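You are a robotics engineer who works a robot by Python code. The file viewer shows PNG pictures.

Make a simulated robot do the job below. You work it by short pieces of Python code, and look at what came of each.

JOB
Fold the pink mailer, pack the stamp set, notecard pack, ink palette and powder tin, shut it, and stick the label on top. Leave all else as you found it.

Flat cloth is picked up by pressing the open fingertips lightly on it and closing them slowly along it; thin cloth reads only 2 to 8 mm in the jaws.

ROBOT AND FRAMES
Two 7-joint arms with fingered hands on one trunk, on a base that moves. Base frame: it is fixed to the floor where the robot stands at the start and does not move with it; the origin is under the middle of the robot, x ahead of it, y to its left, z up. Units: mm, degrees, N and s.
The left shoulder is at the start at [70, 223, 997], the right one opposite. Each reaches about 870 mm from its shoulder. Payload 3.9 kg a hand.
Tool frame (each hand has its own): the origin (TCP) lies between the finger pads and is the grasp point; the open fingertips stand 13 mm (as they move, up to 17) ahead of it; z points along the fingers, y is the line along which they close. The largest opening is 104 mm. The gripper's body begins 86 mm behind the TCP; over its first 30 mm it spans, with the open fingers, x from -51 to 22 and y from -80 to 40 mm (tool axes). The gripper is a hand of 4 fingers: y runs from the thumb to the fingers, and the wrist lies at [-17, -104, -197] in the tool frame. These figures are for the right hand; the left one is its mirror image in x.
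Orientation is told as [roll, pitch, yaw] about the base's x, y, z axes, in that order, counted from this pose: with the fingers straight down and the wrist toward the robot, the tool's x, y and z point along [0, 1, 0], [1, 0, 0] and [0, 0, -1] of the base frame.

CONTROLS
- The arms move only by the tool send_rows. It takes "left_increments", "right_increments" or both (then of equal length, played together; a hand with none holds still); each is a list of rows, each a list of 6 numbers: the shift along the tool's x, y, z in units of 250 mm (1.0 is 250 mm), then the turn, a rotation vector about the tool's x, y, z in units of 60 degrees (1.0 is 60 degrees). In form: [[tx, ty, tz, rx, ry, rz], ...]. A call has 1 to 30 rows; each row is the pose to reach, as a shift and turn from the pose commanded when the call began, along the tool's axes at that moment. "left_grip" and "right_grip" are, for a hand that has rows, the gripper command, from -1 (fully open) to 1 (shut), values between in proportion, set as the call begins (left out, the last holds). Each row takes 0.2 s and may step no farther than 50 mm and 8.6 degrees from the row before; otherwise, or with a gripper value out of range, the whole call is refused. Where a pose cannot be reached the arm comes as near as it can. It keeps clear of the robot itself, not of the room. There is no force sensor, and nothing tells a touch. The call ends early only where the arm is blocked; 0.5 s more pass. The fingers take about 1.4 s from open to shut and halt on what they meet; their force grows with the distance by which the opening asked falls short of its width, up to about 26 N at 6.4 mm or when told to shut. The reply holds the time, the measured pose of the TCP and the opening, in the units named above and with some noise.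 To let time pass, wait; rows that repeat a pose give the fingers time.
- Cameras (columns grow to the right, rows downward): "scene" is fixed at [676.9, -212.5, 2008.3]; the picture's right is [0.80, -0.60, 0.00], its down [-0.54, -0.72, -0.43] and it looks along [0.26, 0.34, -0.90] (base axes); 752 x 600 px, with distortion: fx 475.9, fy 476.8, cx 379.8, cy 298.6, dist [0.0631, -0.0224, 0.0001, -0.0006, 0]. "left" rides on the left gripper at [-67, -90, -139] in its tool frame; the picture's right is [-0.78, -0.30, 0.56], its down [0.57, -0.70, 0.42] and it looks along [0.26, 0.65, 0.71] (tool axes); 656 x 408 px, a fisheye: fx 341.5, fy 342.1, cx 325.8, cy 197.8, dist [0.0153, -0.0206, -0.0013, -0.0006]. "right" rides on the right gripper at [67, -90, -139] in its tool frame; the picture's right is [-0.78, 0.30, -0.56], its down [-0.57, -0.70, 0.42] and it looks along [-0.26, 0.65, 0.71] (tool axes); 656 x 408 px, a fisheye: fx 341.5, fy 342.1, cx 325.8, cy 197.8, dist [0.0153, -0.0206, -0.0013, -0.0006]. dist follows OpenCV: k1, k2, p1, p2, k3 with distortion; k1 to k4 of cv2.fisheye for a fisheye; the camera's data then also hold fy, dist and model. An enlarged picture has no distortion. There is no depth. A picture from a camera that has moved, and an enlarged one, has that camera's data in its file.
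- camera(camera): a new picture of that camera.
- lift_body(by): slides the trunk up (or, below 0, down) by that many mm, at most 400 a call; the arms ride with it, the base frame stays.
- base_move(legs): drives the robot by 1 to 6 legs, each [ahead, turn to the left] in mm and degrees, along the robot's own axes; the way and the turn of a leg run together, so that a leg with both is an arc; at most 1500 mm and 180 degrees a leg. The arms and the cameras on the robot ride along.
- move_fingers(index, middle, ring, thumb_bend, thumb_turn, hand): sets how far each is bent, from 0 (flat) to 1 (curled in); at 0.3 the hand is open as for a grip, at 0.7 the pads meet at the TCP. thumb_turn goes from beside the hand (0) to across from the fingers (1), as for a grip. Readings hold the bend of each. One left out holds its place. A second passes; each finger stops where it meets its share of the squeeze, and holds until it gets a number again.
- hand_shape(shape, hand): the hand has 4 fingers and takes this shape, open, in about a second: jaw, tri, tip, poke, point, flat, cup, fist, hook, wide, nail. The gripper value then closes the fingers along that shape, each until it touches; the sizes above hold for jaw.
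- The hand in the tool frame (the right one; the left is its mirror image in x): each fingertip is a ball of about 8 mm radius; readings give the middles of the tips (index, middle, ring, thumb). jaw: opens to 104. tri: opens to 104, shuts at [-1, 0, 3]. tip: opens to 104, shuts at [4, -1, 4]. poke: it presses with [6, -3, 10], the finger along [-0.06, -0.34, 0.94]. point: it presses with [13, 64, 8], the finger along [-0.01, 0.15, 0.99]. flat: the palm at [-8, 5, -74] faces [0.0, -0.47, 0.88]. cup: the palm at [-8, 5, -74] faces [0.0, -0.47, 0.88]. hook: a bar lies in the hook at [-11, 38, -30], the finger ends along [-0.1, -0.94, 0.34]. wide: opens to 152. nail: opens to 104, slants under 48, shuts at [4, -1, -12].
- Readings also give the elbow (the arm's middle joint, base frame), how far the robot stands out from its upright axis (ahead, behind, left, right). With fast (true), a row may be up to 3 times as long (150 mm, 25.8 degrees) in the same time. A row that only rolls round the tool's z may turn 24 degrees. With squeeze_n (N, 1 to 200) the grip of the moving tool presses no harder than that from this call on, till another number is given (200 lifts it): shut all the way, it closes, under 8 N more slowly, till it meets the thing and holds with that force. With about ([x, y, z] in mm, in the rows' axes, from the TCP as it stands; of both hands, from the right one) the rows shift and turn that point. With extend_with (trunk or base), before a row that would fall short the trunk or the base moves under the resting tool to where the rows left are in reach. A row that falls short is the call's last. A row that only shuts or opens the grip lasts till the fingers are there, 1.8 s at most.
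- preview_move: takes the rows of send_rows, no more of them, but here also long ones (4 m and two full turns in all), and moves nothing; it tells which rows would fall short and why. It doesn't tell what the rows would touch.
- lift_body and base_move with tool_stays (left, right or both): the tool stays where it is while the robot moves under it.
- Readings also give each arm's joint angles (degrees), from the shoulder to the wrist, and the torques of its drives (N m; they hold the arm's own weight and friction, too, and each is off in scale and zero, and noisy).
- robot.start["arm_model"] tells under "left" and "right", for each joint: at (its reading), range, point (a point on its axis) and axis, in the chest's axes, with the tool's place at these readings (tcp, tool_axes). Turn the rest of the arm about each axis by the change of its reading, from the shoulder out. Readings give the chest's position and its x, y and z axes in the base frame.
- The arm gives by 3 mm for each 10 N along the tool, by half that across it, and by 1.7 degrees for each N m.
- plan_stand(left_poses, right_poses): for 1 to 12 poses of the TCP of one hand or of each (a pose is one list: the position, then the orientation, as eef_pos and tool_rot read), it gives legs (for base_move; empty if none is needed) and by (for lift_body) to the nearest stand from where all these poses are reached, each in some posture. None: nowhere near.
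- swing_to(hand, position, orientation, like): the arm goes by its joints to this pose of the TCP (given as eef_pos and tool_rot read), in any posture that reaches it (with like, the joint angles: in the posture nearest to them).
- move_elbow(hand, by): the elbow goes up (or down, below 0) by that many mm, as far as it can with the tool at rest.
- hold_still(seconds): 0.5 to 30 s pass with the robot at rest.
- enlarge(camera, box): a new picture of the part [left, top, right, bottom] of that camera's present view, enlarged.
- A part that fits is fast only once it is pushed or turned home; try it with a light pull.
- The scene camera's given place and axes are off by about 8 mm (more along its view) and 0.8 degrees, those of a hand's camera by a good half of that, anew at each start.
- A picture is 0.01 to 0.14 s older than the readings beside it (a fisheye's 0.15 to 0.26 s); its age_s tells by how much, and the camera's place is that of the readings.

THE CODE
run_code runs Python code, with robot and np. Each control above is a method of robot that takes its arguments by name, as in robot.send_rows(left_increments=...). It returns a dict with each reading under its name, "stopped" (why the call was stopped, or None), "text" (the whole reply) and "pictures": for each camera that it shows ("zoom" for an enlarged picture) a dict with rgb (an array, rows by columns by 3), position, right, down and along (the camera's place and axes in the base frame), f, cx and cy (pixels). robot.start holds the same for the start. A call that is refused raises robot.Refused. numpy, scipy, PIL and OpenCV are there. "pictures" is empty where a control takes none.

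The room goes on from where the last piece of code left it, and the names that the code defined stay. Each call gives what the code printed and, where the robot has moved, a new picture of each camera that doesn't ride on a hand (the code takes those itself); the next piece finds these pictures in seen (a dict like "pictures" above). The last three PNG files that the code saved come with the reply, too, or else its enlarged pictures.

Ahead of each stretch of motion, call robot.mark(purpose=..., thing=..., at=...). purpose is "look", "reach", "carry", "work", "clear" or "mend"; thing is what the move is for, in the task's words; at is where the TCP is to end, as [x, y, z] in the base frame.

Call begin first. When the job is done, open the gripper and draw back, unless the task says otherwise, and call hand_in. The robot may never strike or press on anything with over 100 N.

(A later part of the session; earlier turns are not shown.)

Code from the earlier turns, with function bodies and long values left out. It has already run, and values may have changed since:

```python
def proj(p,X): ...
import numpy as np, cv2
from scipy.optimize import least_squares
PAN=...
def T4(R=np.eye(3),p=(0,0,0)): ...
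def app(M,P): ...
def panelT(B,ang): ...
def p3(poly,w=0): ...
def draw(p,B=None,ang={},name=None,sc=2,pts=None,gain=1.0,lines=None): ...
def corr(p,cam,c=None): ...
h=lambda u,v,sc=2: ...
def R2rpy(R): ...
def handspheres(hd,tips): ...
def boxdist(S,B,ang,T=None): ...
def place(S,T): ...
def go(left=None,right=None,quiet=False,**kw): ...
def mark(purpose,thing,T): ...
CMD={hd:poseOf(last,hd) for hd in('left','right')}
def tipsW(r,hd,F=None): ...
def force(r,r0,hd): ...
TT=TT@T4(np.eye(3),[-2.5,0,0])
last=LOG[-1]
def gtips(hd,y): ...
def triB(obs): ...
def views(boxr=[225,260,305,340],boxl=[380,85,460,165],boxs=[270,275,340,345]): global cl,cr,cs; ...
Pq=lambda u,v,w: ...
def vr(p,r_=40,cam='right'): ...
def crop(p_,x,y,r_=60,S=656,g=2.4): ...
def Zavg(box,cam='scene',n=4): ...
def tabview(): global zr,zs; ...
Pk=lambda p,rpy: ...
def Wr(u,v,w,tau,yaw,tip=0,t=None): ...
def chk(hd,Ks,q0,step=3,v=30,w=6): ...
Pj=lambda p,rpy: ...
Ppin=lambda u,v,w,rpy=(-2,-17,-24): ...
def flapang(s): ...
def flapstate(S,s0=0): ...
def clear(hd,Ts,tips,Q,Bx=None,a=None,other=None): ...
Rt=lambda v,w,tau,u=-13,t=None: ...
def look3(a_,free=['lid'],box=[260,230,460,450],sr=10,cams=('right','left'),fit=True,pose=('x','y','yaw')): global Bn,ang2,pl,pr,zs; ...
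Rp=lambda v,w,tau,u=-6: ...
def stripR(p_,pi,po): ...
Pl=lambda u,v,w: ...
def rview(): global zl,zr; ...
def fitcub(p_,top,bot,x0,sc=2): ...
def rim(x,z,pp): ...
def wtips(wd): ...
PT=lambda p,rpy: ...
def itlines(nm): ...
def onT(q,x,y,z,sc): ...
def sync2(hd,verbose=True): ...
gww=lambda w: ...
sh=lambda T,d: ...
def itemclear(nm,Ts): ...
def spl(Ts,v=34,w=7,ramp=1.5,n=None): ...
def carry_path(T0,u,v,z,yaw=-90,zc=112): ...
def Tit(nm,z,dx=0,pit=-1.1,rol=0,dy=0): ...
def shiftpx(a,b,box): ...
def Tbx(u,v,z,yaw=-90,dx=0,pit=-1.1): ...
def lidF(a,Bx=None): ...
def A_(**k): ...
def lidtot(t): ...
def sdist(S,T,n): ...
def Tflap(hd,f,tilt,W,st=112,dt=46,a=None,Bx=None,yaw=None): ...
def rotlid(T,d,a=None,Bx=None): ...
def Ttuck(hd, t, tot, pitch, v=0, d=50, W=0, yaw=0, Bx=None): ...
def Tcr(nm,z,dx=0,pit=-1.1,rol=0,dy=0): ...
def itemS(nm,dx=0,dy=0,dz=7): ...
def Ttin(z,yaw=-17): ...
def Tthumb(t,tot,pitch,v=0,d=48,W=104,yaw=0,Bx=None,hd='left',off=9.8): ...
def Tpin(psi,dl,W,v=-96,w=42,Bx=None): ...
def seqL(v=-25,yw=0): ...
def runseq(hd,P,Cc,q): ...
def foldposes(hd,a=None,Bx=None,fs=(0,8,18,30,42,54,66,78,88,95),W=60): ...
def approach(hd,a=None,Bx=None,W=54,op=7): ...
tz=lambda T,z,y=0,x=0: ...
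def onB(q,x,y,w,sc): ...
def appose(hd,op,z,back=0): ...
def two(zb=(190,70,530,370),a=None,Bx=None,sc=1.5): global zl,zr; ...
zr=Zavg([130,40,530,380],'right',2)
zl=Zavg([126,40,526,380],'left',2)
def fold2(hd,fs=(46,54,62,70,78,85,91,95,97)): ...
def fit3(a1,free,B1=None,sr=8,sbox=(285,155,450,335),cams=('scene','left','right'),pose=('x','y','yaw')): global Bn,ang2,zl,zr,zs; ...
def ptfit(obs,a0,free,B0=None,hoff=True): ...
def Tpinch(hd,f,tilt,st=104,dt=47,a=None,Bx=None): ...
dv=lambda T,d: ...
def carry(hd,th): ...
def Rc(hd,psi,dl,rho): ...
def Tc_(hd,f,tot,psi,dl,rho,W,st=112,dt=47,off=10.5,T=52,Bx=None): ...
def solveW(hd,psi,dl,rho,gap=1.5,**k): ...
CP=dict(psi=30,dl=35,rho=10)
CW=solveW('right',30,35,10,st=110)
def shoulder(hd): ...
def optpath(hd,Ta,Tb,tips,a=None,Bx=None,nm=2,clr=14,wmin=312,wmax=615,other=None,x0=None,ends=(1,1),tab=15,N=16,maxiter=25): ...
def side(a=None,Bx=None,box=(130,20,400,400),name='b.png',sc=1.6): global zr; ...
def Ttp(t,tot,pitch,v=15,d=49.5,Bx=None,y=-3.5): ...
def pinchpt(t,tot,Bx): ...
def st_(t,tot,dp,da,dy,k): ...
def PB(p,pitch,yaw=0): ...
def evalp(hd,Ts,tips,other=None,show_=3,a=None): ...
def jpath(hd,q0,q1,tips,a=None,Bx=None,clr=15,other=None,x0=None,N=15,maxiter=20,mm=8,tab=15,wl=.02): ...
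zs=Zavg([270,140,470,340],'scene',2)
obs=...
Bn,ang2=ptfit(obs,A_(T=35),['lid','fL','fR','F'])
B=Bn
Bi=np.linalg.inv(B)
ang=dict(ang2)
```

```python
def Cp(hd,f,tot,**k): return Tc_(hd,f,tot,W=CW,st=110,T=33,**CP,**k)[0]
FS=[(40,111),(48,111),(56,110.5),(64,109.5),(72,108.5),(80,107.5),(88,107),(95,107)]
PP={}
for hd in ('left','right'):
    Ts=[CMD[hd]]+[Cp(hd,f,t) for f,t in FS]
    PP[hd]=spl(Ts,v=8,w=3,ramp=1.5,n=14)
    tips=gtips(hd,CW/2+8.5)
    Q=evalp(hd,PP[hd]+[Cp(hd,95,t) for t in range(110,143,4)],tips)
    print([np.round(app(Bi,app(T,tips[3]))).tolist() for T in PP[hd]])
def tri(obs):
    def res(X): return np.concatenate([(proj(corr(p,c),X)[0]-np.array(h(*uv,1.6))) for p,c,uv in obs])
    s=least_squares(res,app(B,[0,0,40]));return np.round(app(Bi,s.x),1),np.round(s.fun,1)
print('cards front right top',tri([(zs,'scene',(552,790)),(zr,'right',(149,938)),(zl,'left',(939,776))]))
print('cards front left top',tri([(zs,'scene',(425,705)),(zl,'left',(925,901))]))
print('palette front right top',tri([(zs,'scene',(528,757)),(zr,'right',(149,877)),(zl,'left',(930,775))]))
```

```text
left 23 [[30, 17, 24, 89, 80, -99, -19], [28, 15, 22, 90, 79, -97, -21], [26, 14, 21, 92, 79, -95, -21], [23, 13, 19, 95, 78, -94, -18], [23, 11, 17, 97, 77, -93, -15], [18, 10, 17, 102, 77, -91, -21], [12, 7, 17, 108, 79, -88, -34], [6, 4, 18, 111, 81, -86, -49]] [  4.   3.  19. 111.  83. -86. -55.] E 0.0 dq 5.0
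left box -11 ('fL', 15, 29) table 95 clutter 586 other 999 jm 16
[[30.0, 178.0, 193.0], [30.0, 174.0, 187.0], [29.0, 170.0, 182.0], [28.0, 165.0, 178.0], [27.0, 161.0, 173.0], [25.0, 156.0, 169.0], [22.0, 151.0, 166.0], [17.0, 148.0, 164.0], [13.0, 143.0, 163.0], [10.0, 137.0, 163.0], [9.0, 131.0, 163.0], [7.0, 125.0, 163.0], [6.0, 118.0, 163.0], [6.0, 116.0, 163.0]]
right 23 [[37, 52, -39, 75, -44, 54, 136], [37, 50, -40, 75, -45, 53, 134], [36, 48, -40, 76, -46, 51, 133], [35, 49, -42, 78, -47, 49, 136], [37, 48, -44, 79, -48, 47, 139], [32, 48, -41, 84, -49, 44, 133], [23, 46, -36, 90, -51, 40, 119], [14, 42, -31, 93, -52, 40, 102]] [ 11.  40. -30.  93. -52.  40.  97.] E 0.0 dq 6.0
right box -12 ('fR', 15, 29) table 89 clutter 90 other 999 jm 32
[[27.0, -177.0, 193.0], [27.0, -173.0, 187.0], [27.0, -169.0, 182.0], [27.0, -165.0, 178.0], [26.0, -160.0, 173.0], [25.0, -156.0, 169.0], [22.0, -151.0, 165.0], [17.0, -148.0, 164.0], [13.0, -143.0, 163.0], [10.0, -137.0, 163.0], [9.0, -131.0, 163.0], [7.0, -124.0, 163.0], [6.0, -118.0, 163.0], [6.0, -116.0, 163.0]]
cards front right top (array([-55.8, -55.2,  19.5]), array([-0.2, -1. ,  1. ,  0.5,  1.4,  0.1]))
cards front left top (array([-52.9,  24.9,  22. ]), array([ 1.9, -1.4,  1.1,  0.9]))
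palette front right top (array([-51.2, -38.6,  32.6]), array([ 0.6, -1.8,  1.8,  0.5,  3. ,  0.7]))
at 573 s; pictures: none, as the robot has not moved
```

```python
r0=dict(last)
mark('work','pink mailer lid flaps',PP['left'][-1])
r=go(left=PP['left'],right=PP['right'])
print(force(last,r0,'left').round(1),force(last,r0,'right').round(1))
a1=A_(lid=lidtot(107),fL=93,fR=93)
zs=Zavg([285,155,450,335],'scene',2);draw(corr(zs,'scene'),B,a1,name='a.png',sc=1.5,gain=1.3)
two(zb=(110,70,450,408),a=a1,sc=1.6)
```

```text
t 576.6 stopped None chest [496.6, 104.3, 1208.2]
left table [280.7 119.3 181.4] [-44.1 -21.9 -36.9] err(table) [-0.6 -1.2  1. ] rot [-0.  -0.2  0.2] w 62.4
   q [21.6, 14.7, 13.7, 97.4, 80.2, -90.1, -14.7] tau [14.3, 4.03, 1.58, 8.66, 0.98, 0.8, 0.16] 
   tips [[-10.2, 39.3, 3.8], [10.6, 38.7, 4.2], [33.2, 39.0, 0.0], [-0.2, -41.0, 3.4]] [0.46, 0.46, 0.46, 0.46, 1.0]
right table [288.8 -69.1 180.3] [ 43.9 -21.6  40.7] err(table) [ 1.7 -1.  -0.1] rot [ 0.3  0.  -0.1] w 64.3
   q [37.1, 47.6, -44.1, 78.7, -47.5, 47.7, 139.3] tau [18.8, 7.1, 11.65, 4.0, 1.17, -0.14, 0.04] 
   tips [[10.1, 39.1, 3.8], [-11.0, 39.0, 4.6], [-33.5, 38.3, 0.3], [-0.4, -40.3, 2.9]] [0.46, 0.46, 0.46, 0.45, 1.0]
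[ 0.2  0.7 -1.5] [-0.3 -5.6  1.3]
at 577 s; pictures: scene, a.png, b.png, c.png
```

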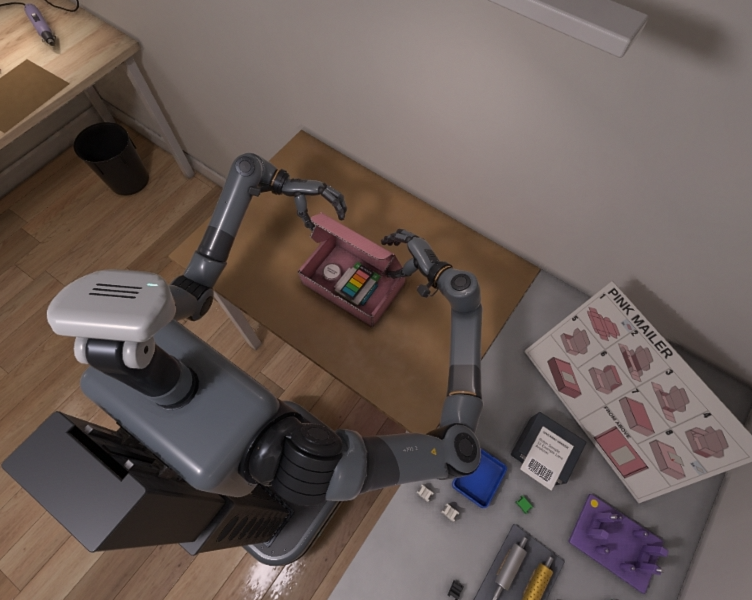

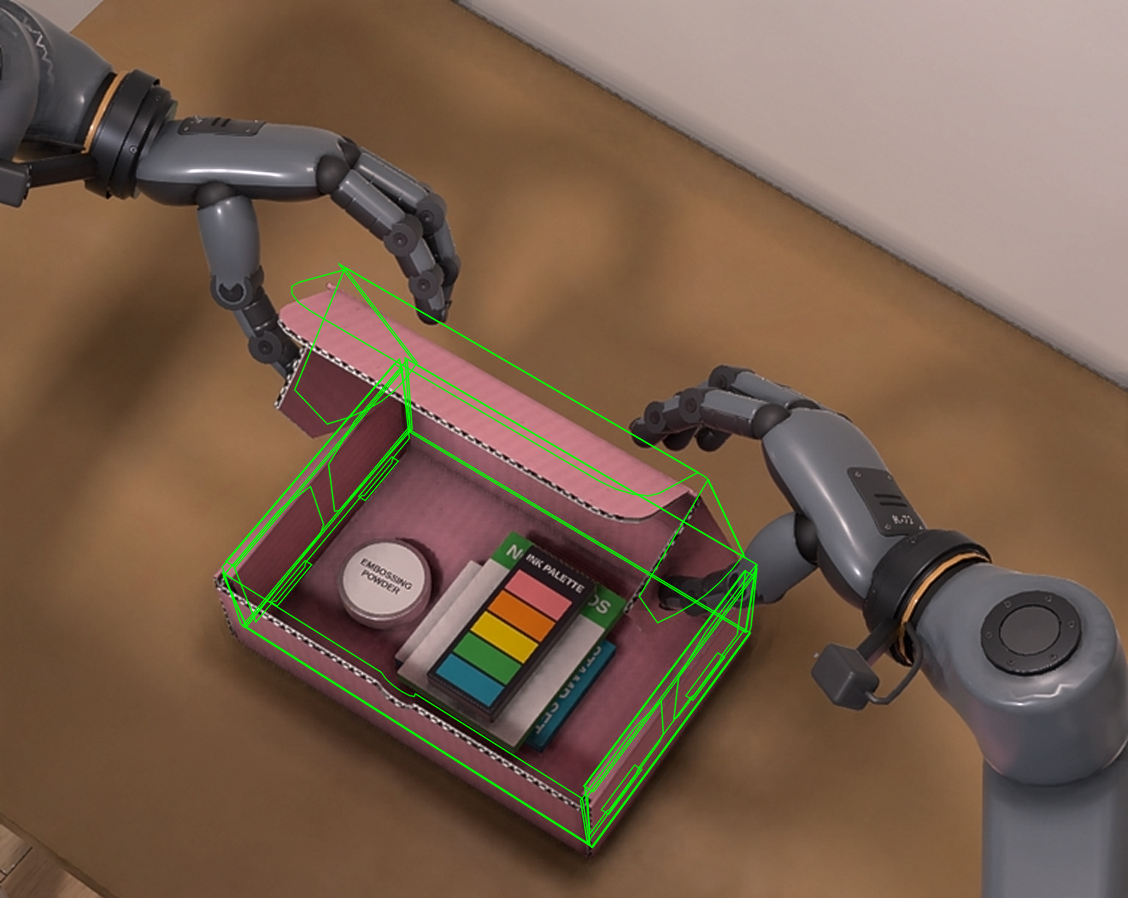

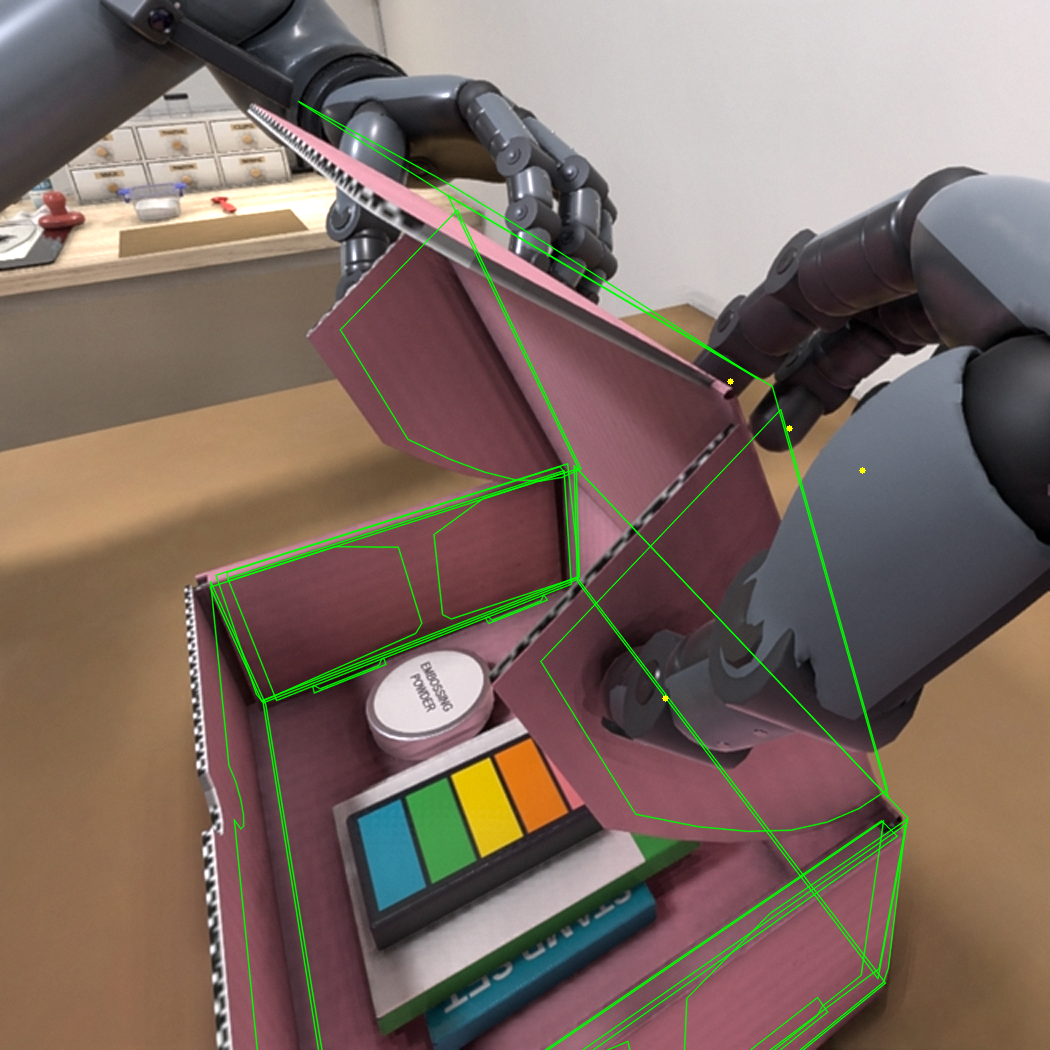

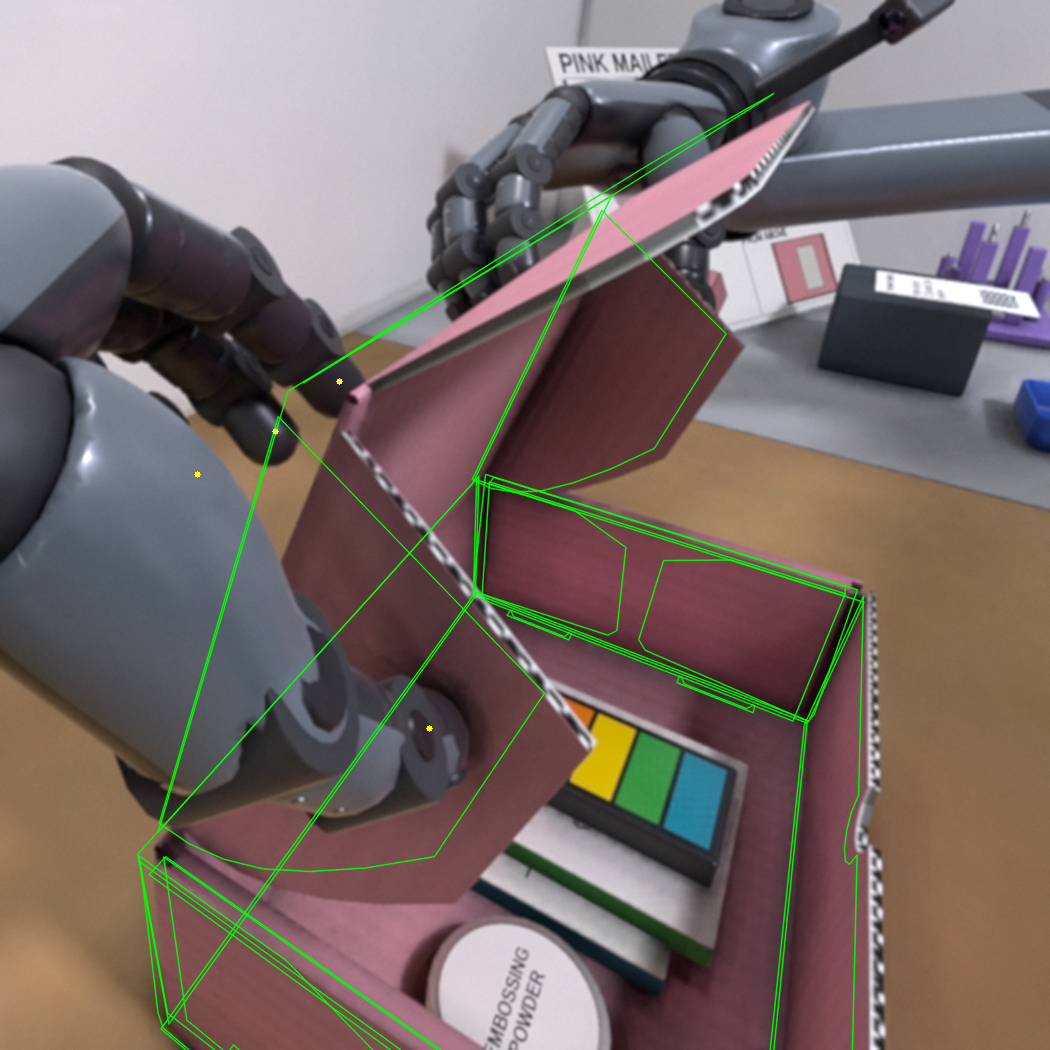

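```python
obs=[(zs,'scene',1.5,[('fL',(276,172.7),(277,405)),('fL',(218.5,172.7),(313,438)),('lid',(304.7,109.7),(330,286)),('lid',(304.7,-109.7),(697,494)),('F',(-151,117.5),(217,583)),('F',(-151,-117.5),(583,806)),('F',(-140,0),(396,702))]),
(zr,'right',1.6,[('fR',(276,-172.7),(495,685)),('fR',(218.5,-172.7),(602,829)),('fR',(298,-109.7),(737,425)),('lid',(304.7,-109.7),(728,391)),('fL',(276,172.7),(308,336)),('fL',(218.5,172.7),(385,441)),('F',(-151,117.5),(188,588))]),
(zl,'left',1.6,[('fL',(276,172.7),(593,746)),('fL',(218.5,172.7),(458,902)),('fL',(298,109.7),(345,432)),('lid',(304.7,109.7),(355,398)),('fR',(276,-172.7),(742,347)),('fR',(218.5,-172.7),(667,455)),('F',(-151,-117.5),(872,595))])]
Bn,ang2=ptfit(obs,a1,['lid','fL','fR'])
L=np.linalg.inv(lidF(ang2,Bn))
for hd in ('left','right'): print(hd,app(L,tipsW(last,hd)).round(1).tolist())
for nm,z,c in [('a.png',zs,'scene'),('b.png',zr,'right'),('c.png',zl,'left')]:
    draw(corr(z,c),Bn,ang2,name=nm,sc=1.5,gain=1.4)
```

```text
(array([244.7,  23.5,   1.7]), array([0. , 0. , 2.4])) {'lid': 23.6, 'fL': 88.1, 'fR': 97.1} res [-0.3, -0.2, -0.4, -1.3, -0.8, -0.8, 0.1, 0.1, 0.2, -0.0, -0.5, 0.2, 0.6, -0.5, 0.3, -0.2, 1.4, -1.5, 0.7, 1.3, 0.5, 2.8, 0.2, 0.8, -0.6, 0.7, 0.1, -1.3, 0.4, 1.0, 0.5, -0.4, -1.3, 0.9, -0.9, 1.7, 2.2, -1.6, -0.1, -0.3, 2.9, -2.7]
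left [[21.0, 64.5, 127.2], [28.7, 72.7, 109.7], [39.8, 84.4, 93.3], [-39.3, 115.8, 110.4]]
right [[21.3, -65.0, 125.6], [29.1, -73.1, 107.7], [39.3, -85.7, 91.5], [-38.6, -115.6, 109.4]]
at 577 s; pictures: a.png, b.png, c.png
```

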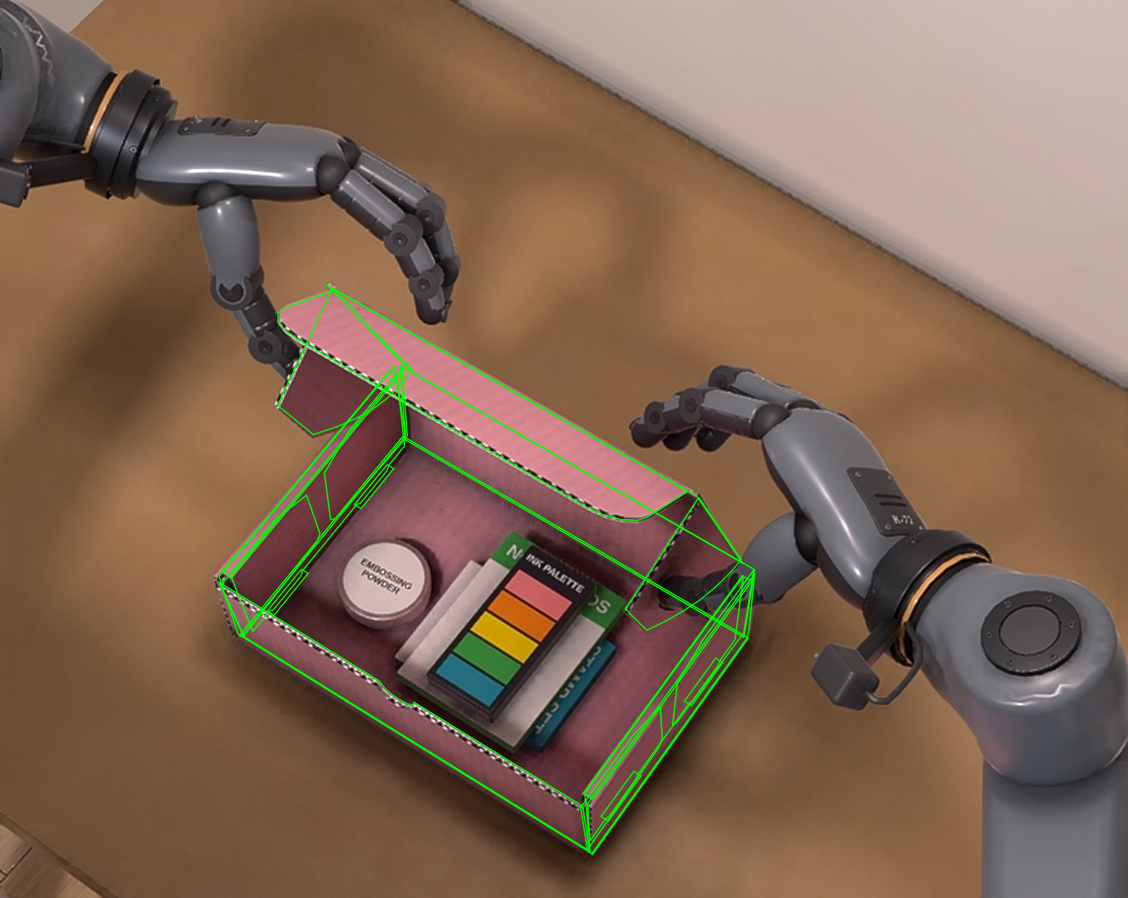

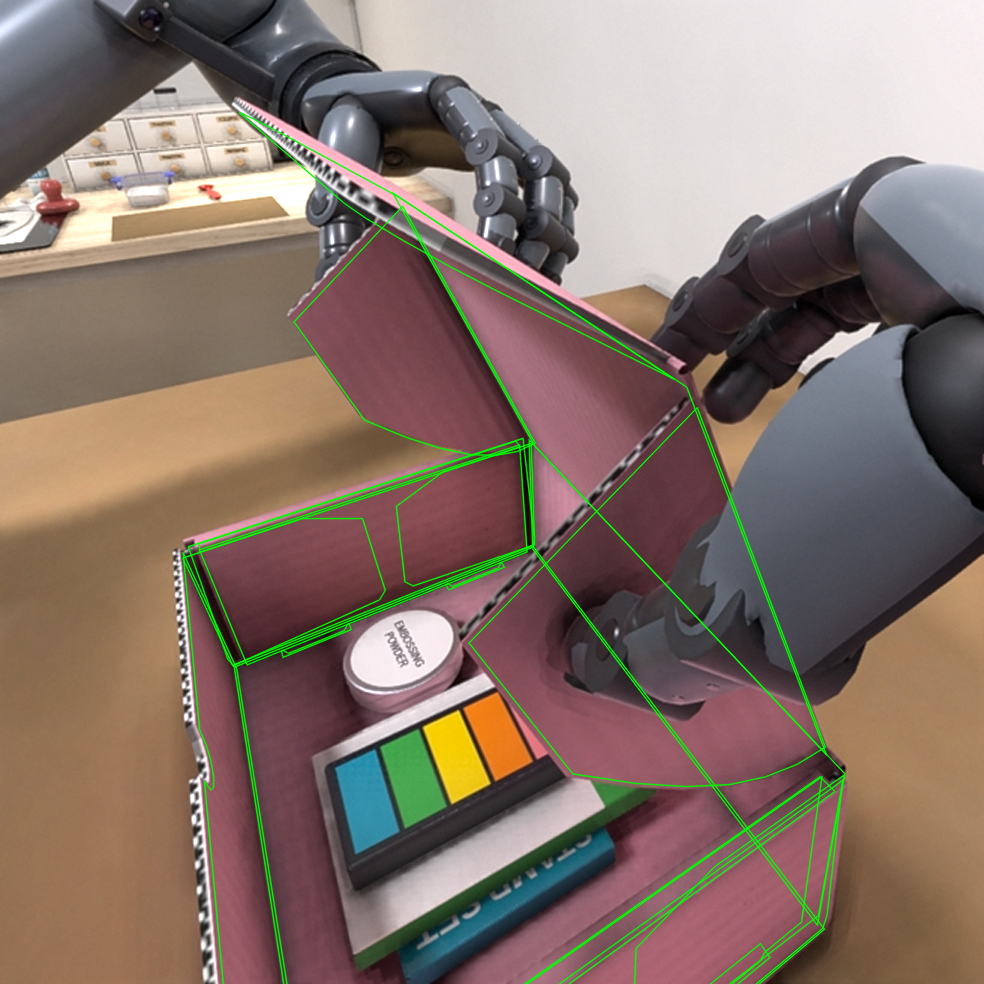

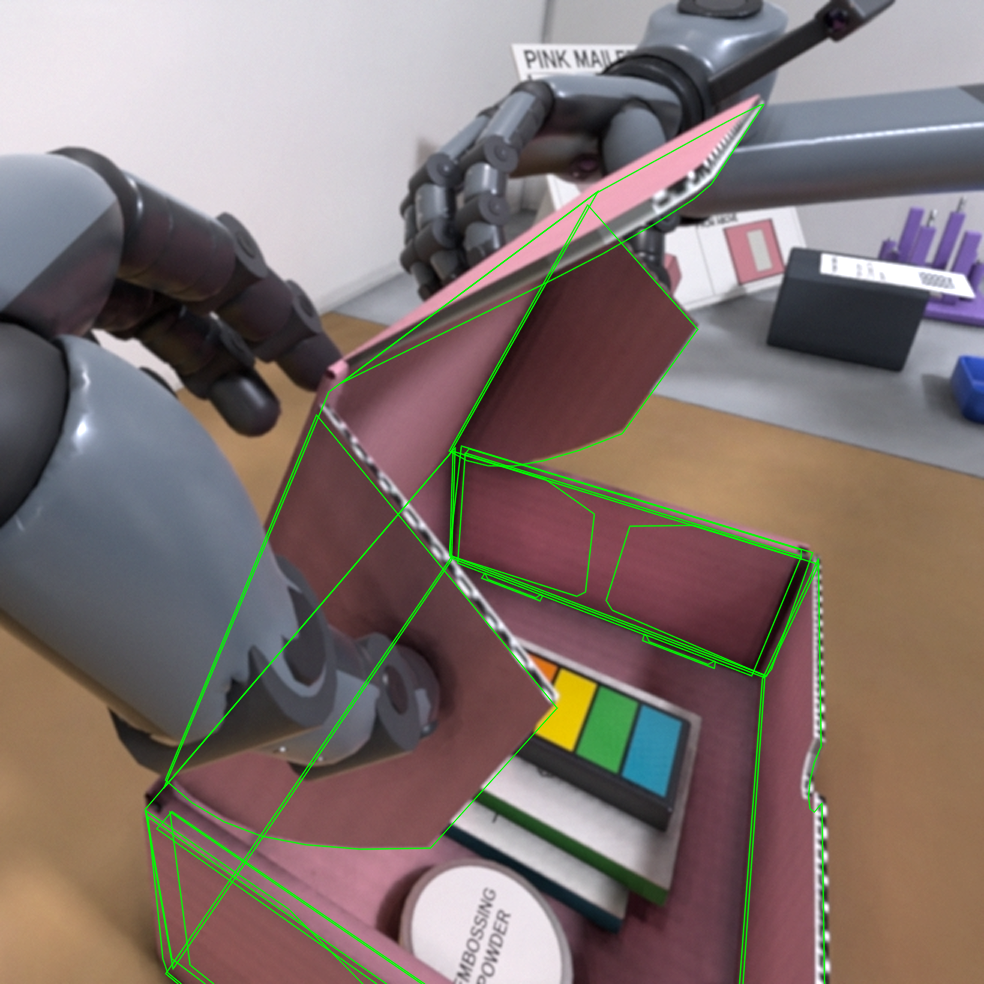

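```python
zs2=Zavg([300,200,410,290],'scene',3)
im=draw(corr(zs2,'scene'),None,name='a.png',sc=1.6,gain=1.5)
ls=[]
for f in (88,97):
    T=panelT(Bn,dict(ang2,fL=f,fR=f))
    for n in ('fL','fR'): ls.append(app(T[n],p3(PAN[n][3])))
draw(corr(zs2,'scene'),None,name='b.png',sc=1.6,gain=1.5,lines=ls,pts=np.vstack([tipsW(last,'left'),tipsW(last,'right')]))
print(app(Bi,corr(zs2,'scene')['position']))
```

```text
[-465.2 -406.8 1203.4]
at 577 s; pictures: a.png, b.png
```

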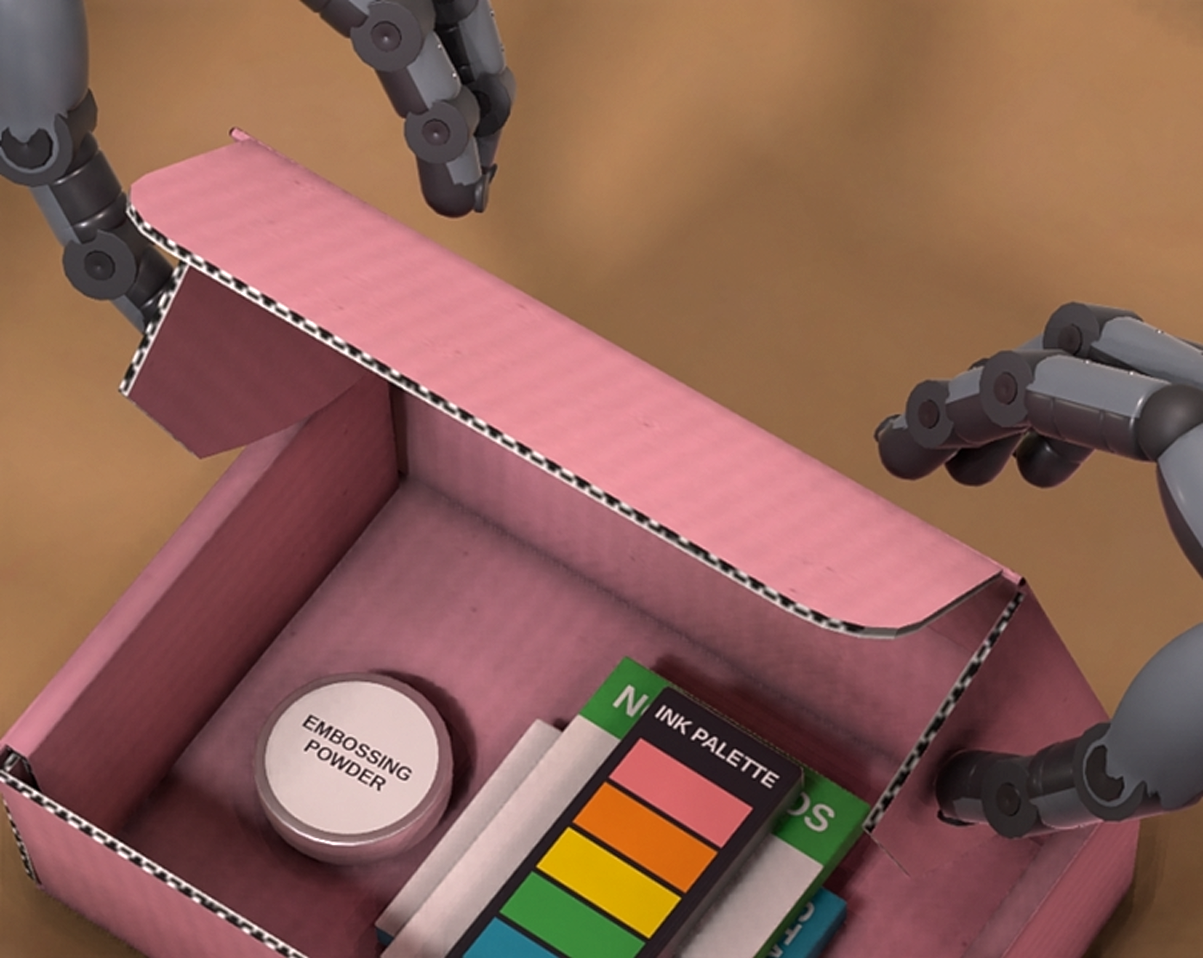

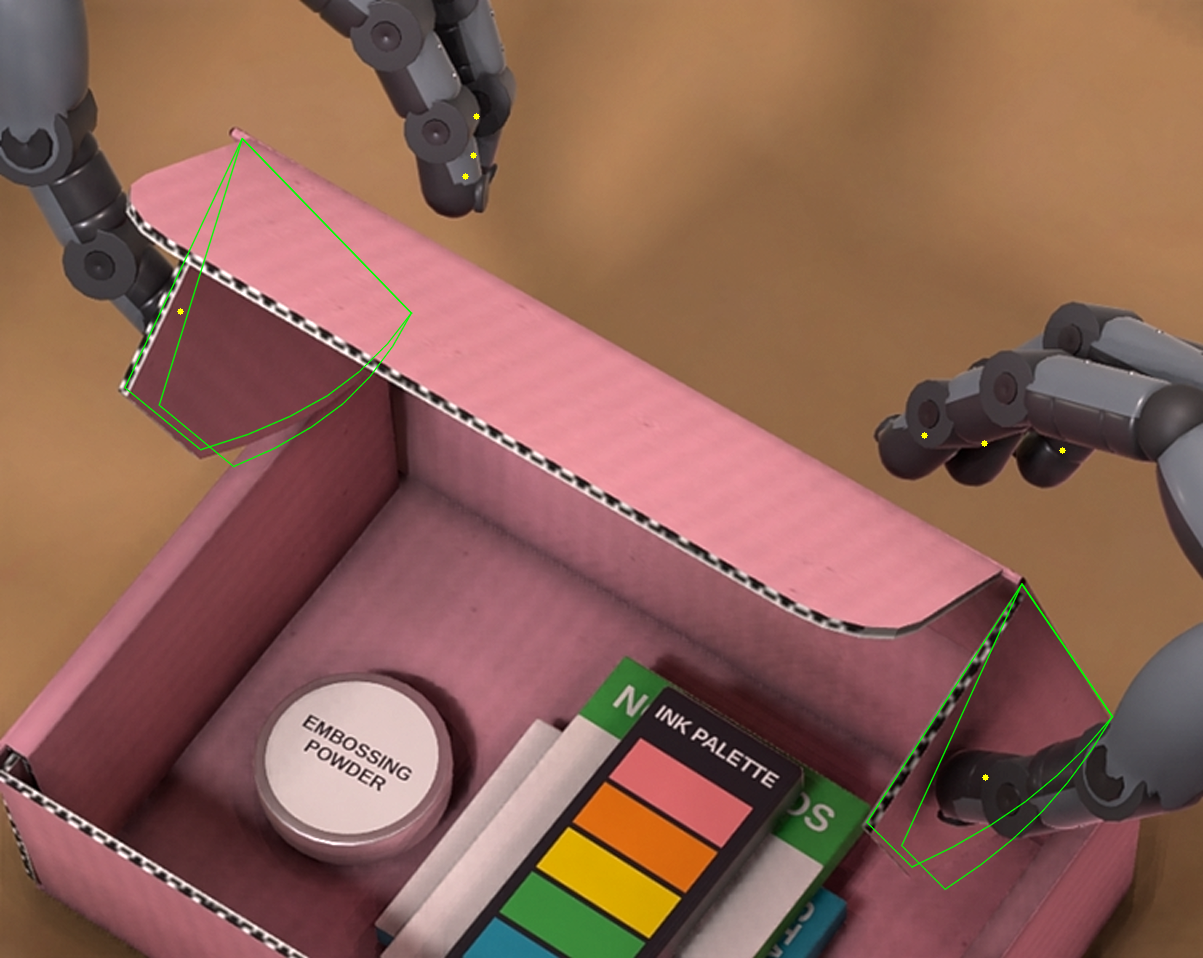

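```python
B=Bn@T4(np.eye(3),[1.5,-1.5,0]);Bi=np.linalg.inv(B);ang=dict(ang2)
L0=lidF(A_(lid=lidtot(109.6)))
HL={'left':np.linalg.inv(L0)@dv(CMD['left'],[0,-3,0]),'right':np.linalg.inv(L0)@CMD['right']}
def carry(hd,tot,d=(0,0,0)):
    M=HL[hd].copy();M[:3,3]+=np.array(d,float);return lidF(A_(lid=lidtot(tot)))@M
tt=[109.6,110.5,112.5,115.5,119,122,124]
TL=[carry('left',t) for t in tt];TR=[carry('right',t) for t in tt]
for hd,Ts in (('left',TL),('right',TR)): evalp(hd,Ts,gtips(hd,CW/2+8.5),a=A_(lid=lidtot(124)))
r1=dict(last)
mark('work','pink mailer lid',TL[-1])
r=go(left=TL,right=TR)
print(force(last,r1,'left').round(1),force(last,r1,'right').round(1))
a1=A_(lid=lidtot(124),fL=93,fR=96)
zs=Zavg([285,175,430,320],'scene',2);draw(corr(zs,'scene'),Bn,a1,name='a.png',sc=1.5,gain=1.3)
two(zb=(110,70,450,408),a=a1,sc=1.6)
```

```text
left 7 [[22, 15, 13, 97, 80, -90, -14], [18, 13, 14, 102, 80, -88, -20], [13, 11, 14, 106, 80, -86, -28]] [ 13.  11.  14. 106.  80. -86. -28.] E 0.0 dq 3.0
left box -4 ('fL', 6, 3) table 126 clutter 608 other 999 jm 25
right 7 [[37, 48, -44, 79, -48, 47, 139], [32, 48, -42, 83, -49, 44, 134], [26, 47, -38, 88, -50, 41, 124]] [ 26.  47. -38.  88. -50.  41. 124.] E 0.0 dq 4.0
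right box -4 ('fR', 0, 3) table 135 clutter 142 other 999 jm 33
t 578.5 stopped None chest [495.6, 105.3, 1207.5]
left table [255.4 116.1 166.7] [-33.2 -32.4 -41.7] err(table) [-0.7 -0.3  0.7] rot [ 0.1  0.1 -0.1] w 64.5
   q [12.2, 14.5, 12.1, 106.7, 83.1, -83.1, -27.5] tau [11.58, 3.54, 1.59, 7.92, 0.81, 0.58, 0.08] 
   tips [[-10.2, 39.3, 3.8], [10.6, 38.7, 4.2], [33.2, 39.0, 0.0], [0.4, -40.0, 2.5]] [0.46, 0.46, 0.46, 0.44, 0.99]
right table [262.5 -70.  167.4] [ 33.6 -32.8  45.3] err(table) [ 0.5 -1.   1.9] rot [ 0.1  0.2 -0.1] w 62.3
   q [26.2, 47.3, -38.1, 87.8, -49.2, 41.7, 124.0] tau [17.43, 6.43, 10.48, 3.59, 1.07, -0.12, 0.07] 
   tips [[10.1, 39.1, 3.8], [-11.0, 39.0, 4.6], [-33.5, 38.3, 0.3], [-0.4, -40.3, 2.9]] [0.46, 0.46, 0.46, 0.46, 0.99]
[ 0.3 -0.2  1.8] [-0.1 -1.5  1.6]
at 578 s; pictures: scene, a.png, b.png, c.png
```

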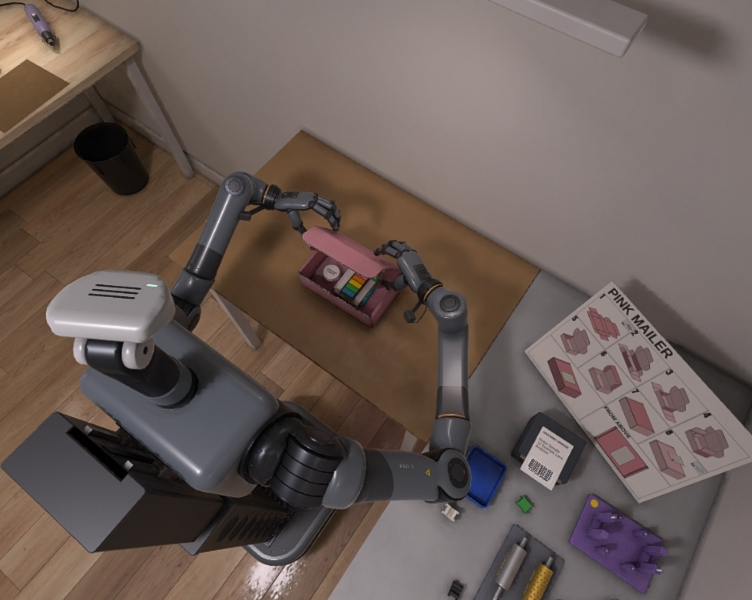

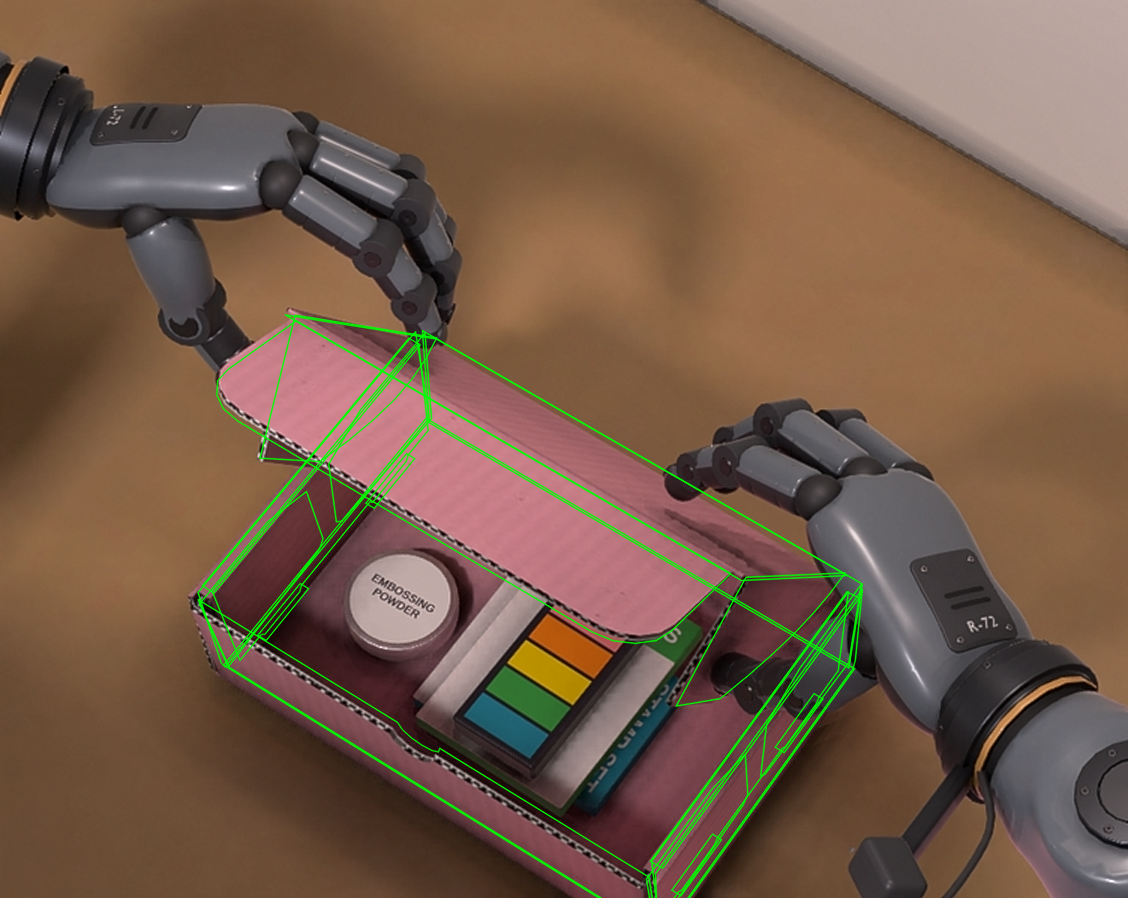

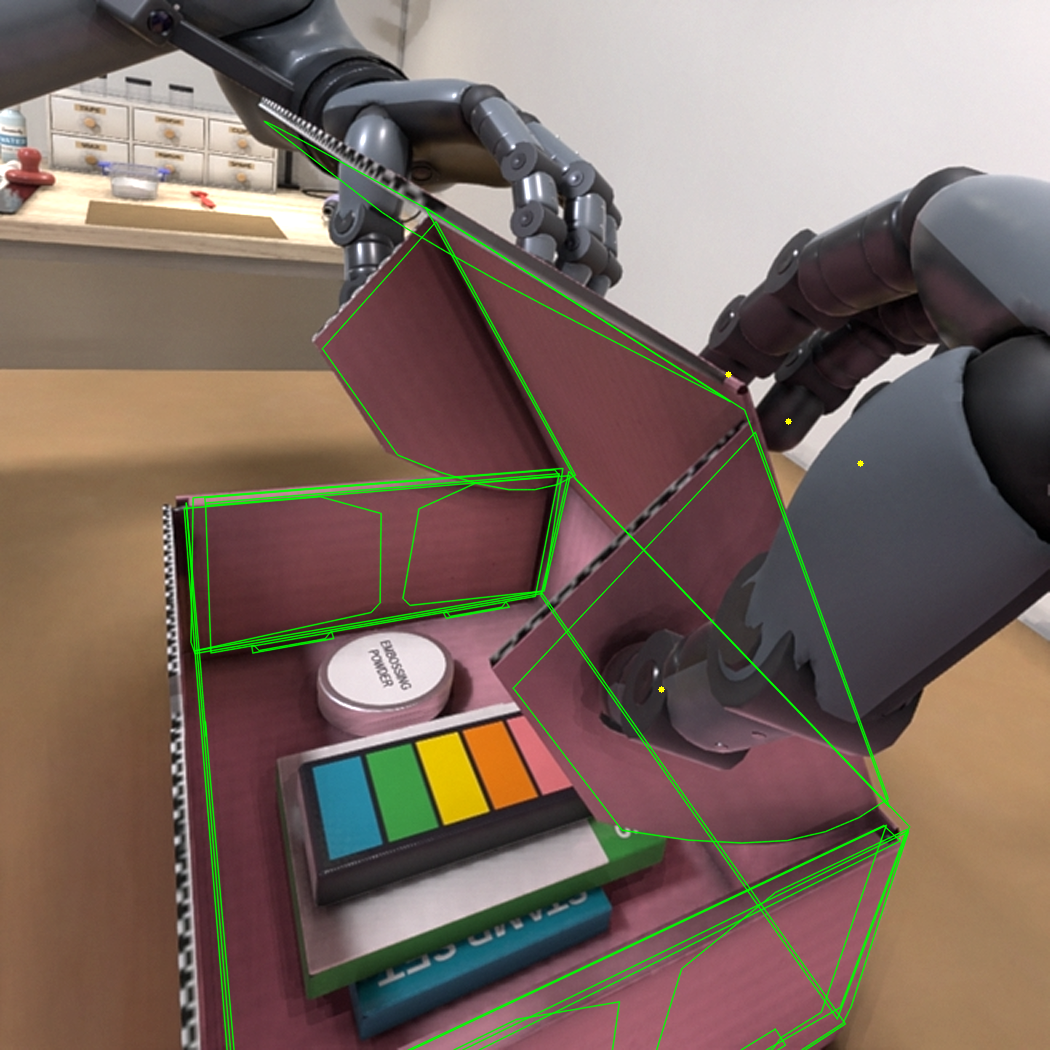

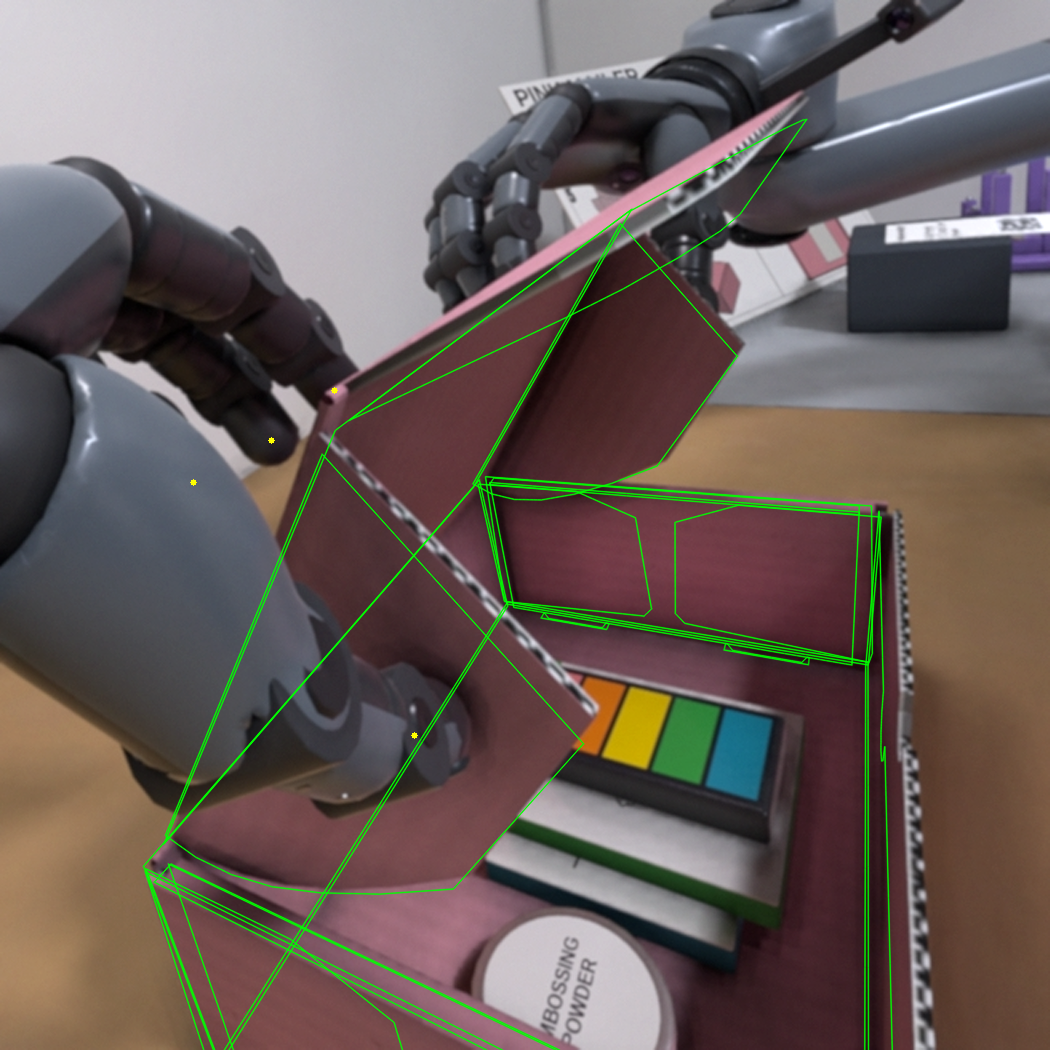

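```python
B=B@T4(np.eye(3),[-2.5,0,0]);Bi=np.linalg.inv(B)
from scipy.optimize import brentq
tipsL=gtips('left',CW/2+8.5);HSL=handspheres('left',tipsL)
def Tw(t,tot,pitch,v=-25,d=46,yaw=0,off=9.8): return Tthumb(t,tot,pitch,v,d,CW,yaw,off=off)
def fing(t,tot,pitch,**k):
    T,a,_=Tw(t,tot,pitch,**k);D=boxdist(place(HSL,T),B,a);return D['lid'].min()
for t,tot in [(33,140),(45,141),(55,143),(65,144),(75,146),(85,148),(95,150),(102,152),(102,158),(102,160)]:
    try: p=brentq(lambda p:fing(t,tot,p)-1.5,40,135) if fing(t,tot,135)<1.5 else None
    except Exception as e:
        p=None
    ps=np.arange(40,135,1.);cl=np.array([fing(t,tot,x) for x in ps]);ok=ps[cl>1.5]
    pm=ok.max() if len(ok) else None
    T,a,_=Tw(t,tot,min(pm,90));D=boxdist(place(HSL,T),B,a)
    print(t,tot,p,ok.min(),pm,'thumb',app(Bi@T,tipsL[3]).round(),'fing',app(np.linalg.inv(lidF(a))@T,tipsL[1]).round(),{k:(round(float(v.min()),1),int(v.argmin())) for k,v in D.items() if v.min()<14},'T2',np.sort(D['T'])[:4].round(1))
T,tp,HS=Tpin(35,48,60)
print(app(Bi@T,tp).round(),R2rpy(TT[:3,:3].T@T[:3,:3]))
```

```text
33 140 108.4786712818564 40.0 108.0 thumb [-79. -25. 186.] fing [ 33. -14. 135.] {'T': (1.0, 3)} T2 [ 1.  10.  18.9 28.7]
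45 141 100.60708880119874 40.0 100.0 thumb [-83. -25. 173.] fing [ 23. -14. 130.] {'lid': (14.0, 0), 'T': (1.0, 3)} T2 [ 1.  10.5 19.9 24.1]
55 143 93.26466539836545 40.0 93.0 thumb [-86. -25. 159.] fing [ 14. -14. 123.] {'lid': (5.3, 0), 'T': (1.0, 3)} T2 [ 1.  10.4 19.8 24.2]
65 144 87.46974878852814 40.0 87.0 thumb [-86. -25. 148.] fing [ 11. -14. 119.] {'lid': (2.0, 0), 'T': (1.0, 3)} T2 [ 1.  10.1 19.3 26.5]
75 146 81.44718180607498 40.0 81.0 thumb [-85. -25. 135.] fing [ 11. -14. 115.] {'lid': (2.0, 0), 'T': (1.0, 3)} T2 [ 1.   9.8 18.5 29.4]
85 148 76.4486825895013 40.0 76.0 thumb [-82. -25. 122.] fing [ 11. -14. 111.] {'lid': (1.9, 1), 'T': (1.0, 3)} T2 [ 1.   9.2 17.4 27.5]
95 150 72.71597302718651 40.0 72.0 thumb [-78. -25. 111.] fing [ 11. -14. 105.] {'lid': (2.2, 0), 'T': (1.0, 3)} T2 [ 1.   8.4 15.8 24.4]
102 152 70.35098707397842 40.0 70.0 thumb [-74. -25. 102.] fing [ 11. -14.  99.] {'lid': (1.8, 0), 'T': (1.0, 3)} T2 [ 1.   7.5 14.1 21.3]
102 158 64.35098707397857 40.0 64.0 thumb [-77. -25.  86.] fing [ 11. -14.  99.] {'F': (6.6, 3), 'lid': (1.8, 1), 'T': (1.0, 3)} T2 [ 1.   7.5 14.1 21.3]
102 160 62.35098707397845 40.0 62.0 thumb [-77. -25.  80.] fing [ 11. -14.  99.] {'F': (1.6, 3), 'lid': (1.8, 1), 'T': (1.0, 3)} T2 [ 1.   7.5 14.1 21.3]
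[[  93.  -84.   56.]
 [ 102.  -96.   42.]
 [ 113. -112.   30.]
 [  35. -135.   51.]] [42.   0.  37.4]
at 578 s; pictures: none, as the robot has not moved
```

```python
L1=lidF(A_(lid=lidtot(123)))
HL={hd:np.linalg.inv(L1)@CMD[hd] for hd in ('left','right')}
tt=[124.5,127.5,131,134.5,138,140.5,141.5]
TL=[carry('left',t) for t in tt];TR=[carry('right',t) for t in tt]
for hd,Ts in (('left',TL),('right',TR)): evalp(hd,Ts,gtips(hd,CW/2+8.5),a=A_(lid=lidtot(141)))
r1=dict(last)
mark('work','pink mailer lid',TL[-1])
r=go(left=TL,right=TR)
print(force(last,r1,'left').round(1),force(last,r1,'right').round(1))
a1=A_(lid=lidtot(141),fL=93,fR=96)
zs=Zavg([280,190,425,335],'scene',2);draw(corr(zs,'scene'),B,a1,name='a.png',sc=1.5,gain=1.3)
two(zb=(110,70,450,408),a=a1,sc=1.6)
```

```text
left 7 [[11, 14, 12, 107, 83, -83, -29], [6, 12, 13, 111, 85, -81, -41], [3, 10, 14, 112, 86, -80, -50]] [  3.  10.  14. 112.  86. -80. -50.] E 0.0 dq 4.0
left box -4 ('fL', 6, 3) table 103 clutter 590 other 999 jm 32
right 7 [[25, 47, -38, 89, -50, 41, 122], [18, 44, -33, 92, -51, 39, 109], [13, 41, -31, 93, -51, 40, 99]] [ 13.  41. -31.  93. -51.  40.  99.] E 0.0 dq 5.0
right box -4 ('fR', 0, 3) table 96 clutter 95 other 999 jm 50
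t 580.4 stopped None chest [495.6, 105.4, 1207.0]
left table [229.  115.9 141.4] [-15.  -44.7 -53.2] err(table) [-1.2  0.6  1.6] rot [-0.   0.1  0.1] w 62.7
   q [1.9, 13.1, 11.7, 112.4, 88.7, -76.6, -50.0] tau [9.42, 3.15, 1.62, 8.65, 0.79, 0.31, 0.06] 
   tips [[-10.2, 39.3, 3.8], [10.6, 38.7, 4.2], [33.2, 39.0, 0.0], [0.4, -40.0, 2.5]] [0.46, 0.46, 0.46, 0.46, 0.99]
right table [238.1 -70.7 138.9] [ 16.  -45.2  56.1] err(table) [ 1.9 -0.5  0.1] rot [-0.1  0.1  0.2] w 62.8
   q [13.0, 41.3, -30.8, 93.1, -50.5, 39.7, 99.4] tau [14.36, 6.11, 8.67, 4.46, 0.85, 0.1, -0.02] 
   tips [[9.8, 38.2, 3.6], [-11.5, 37.6, 3.8], [-31.5, 33.0, -0.3], [-0.6, -38.9, 3.5]] [0.46, 0.48, 0.5, 0.45, 1.0]
[ 1.6 -0.7 -0. ] [ 0.6 -2.8  2. ]
at 580 s; pictures: scene, a.png, b.png, c.png
```

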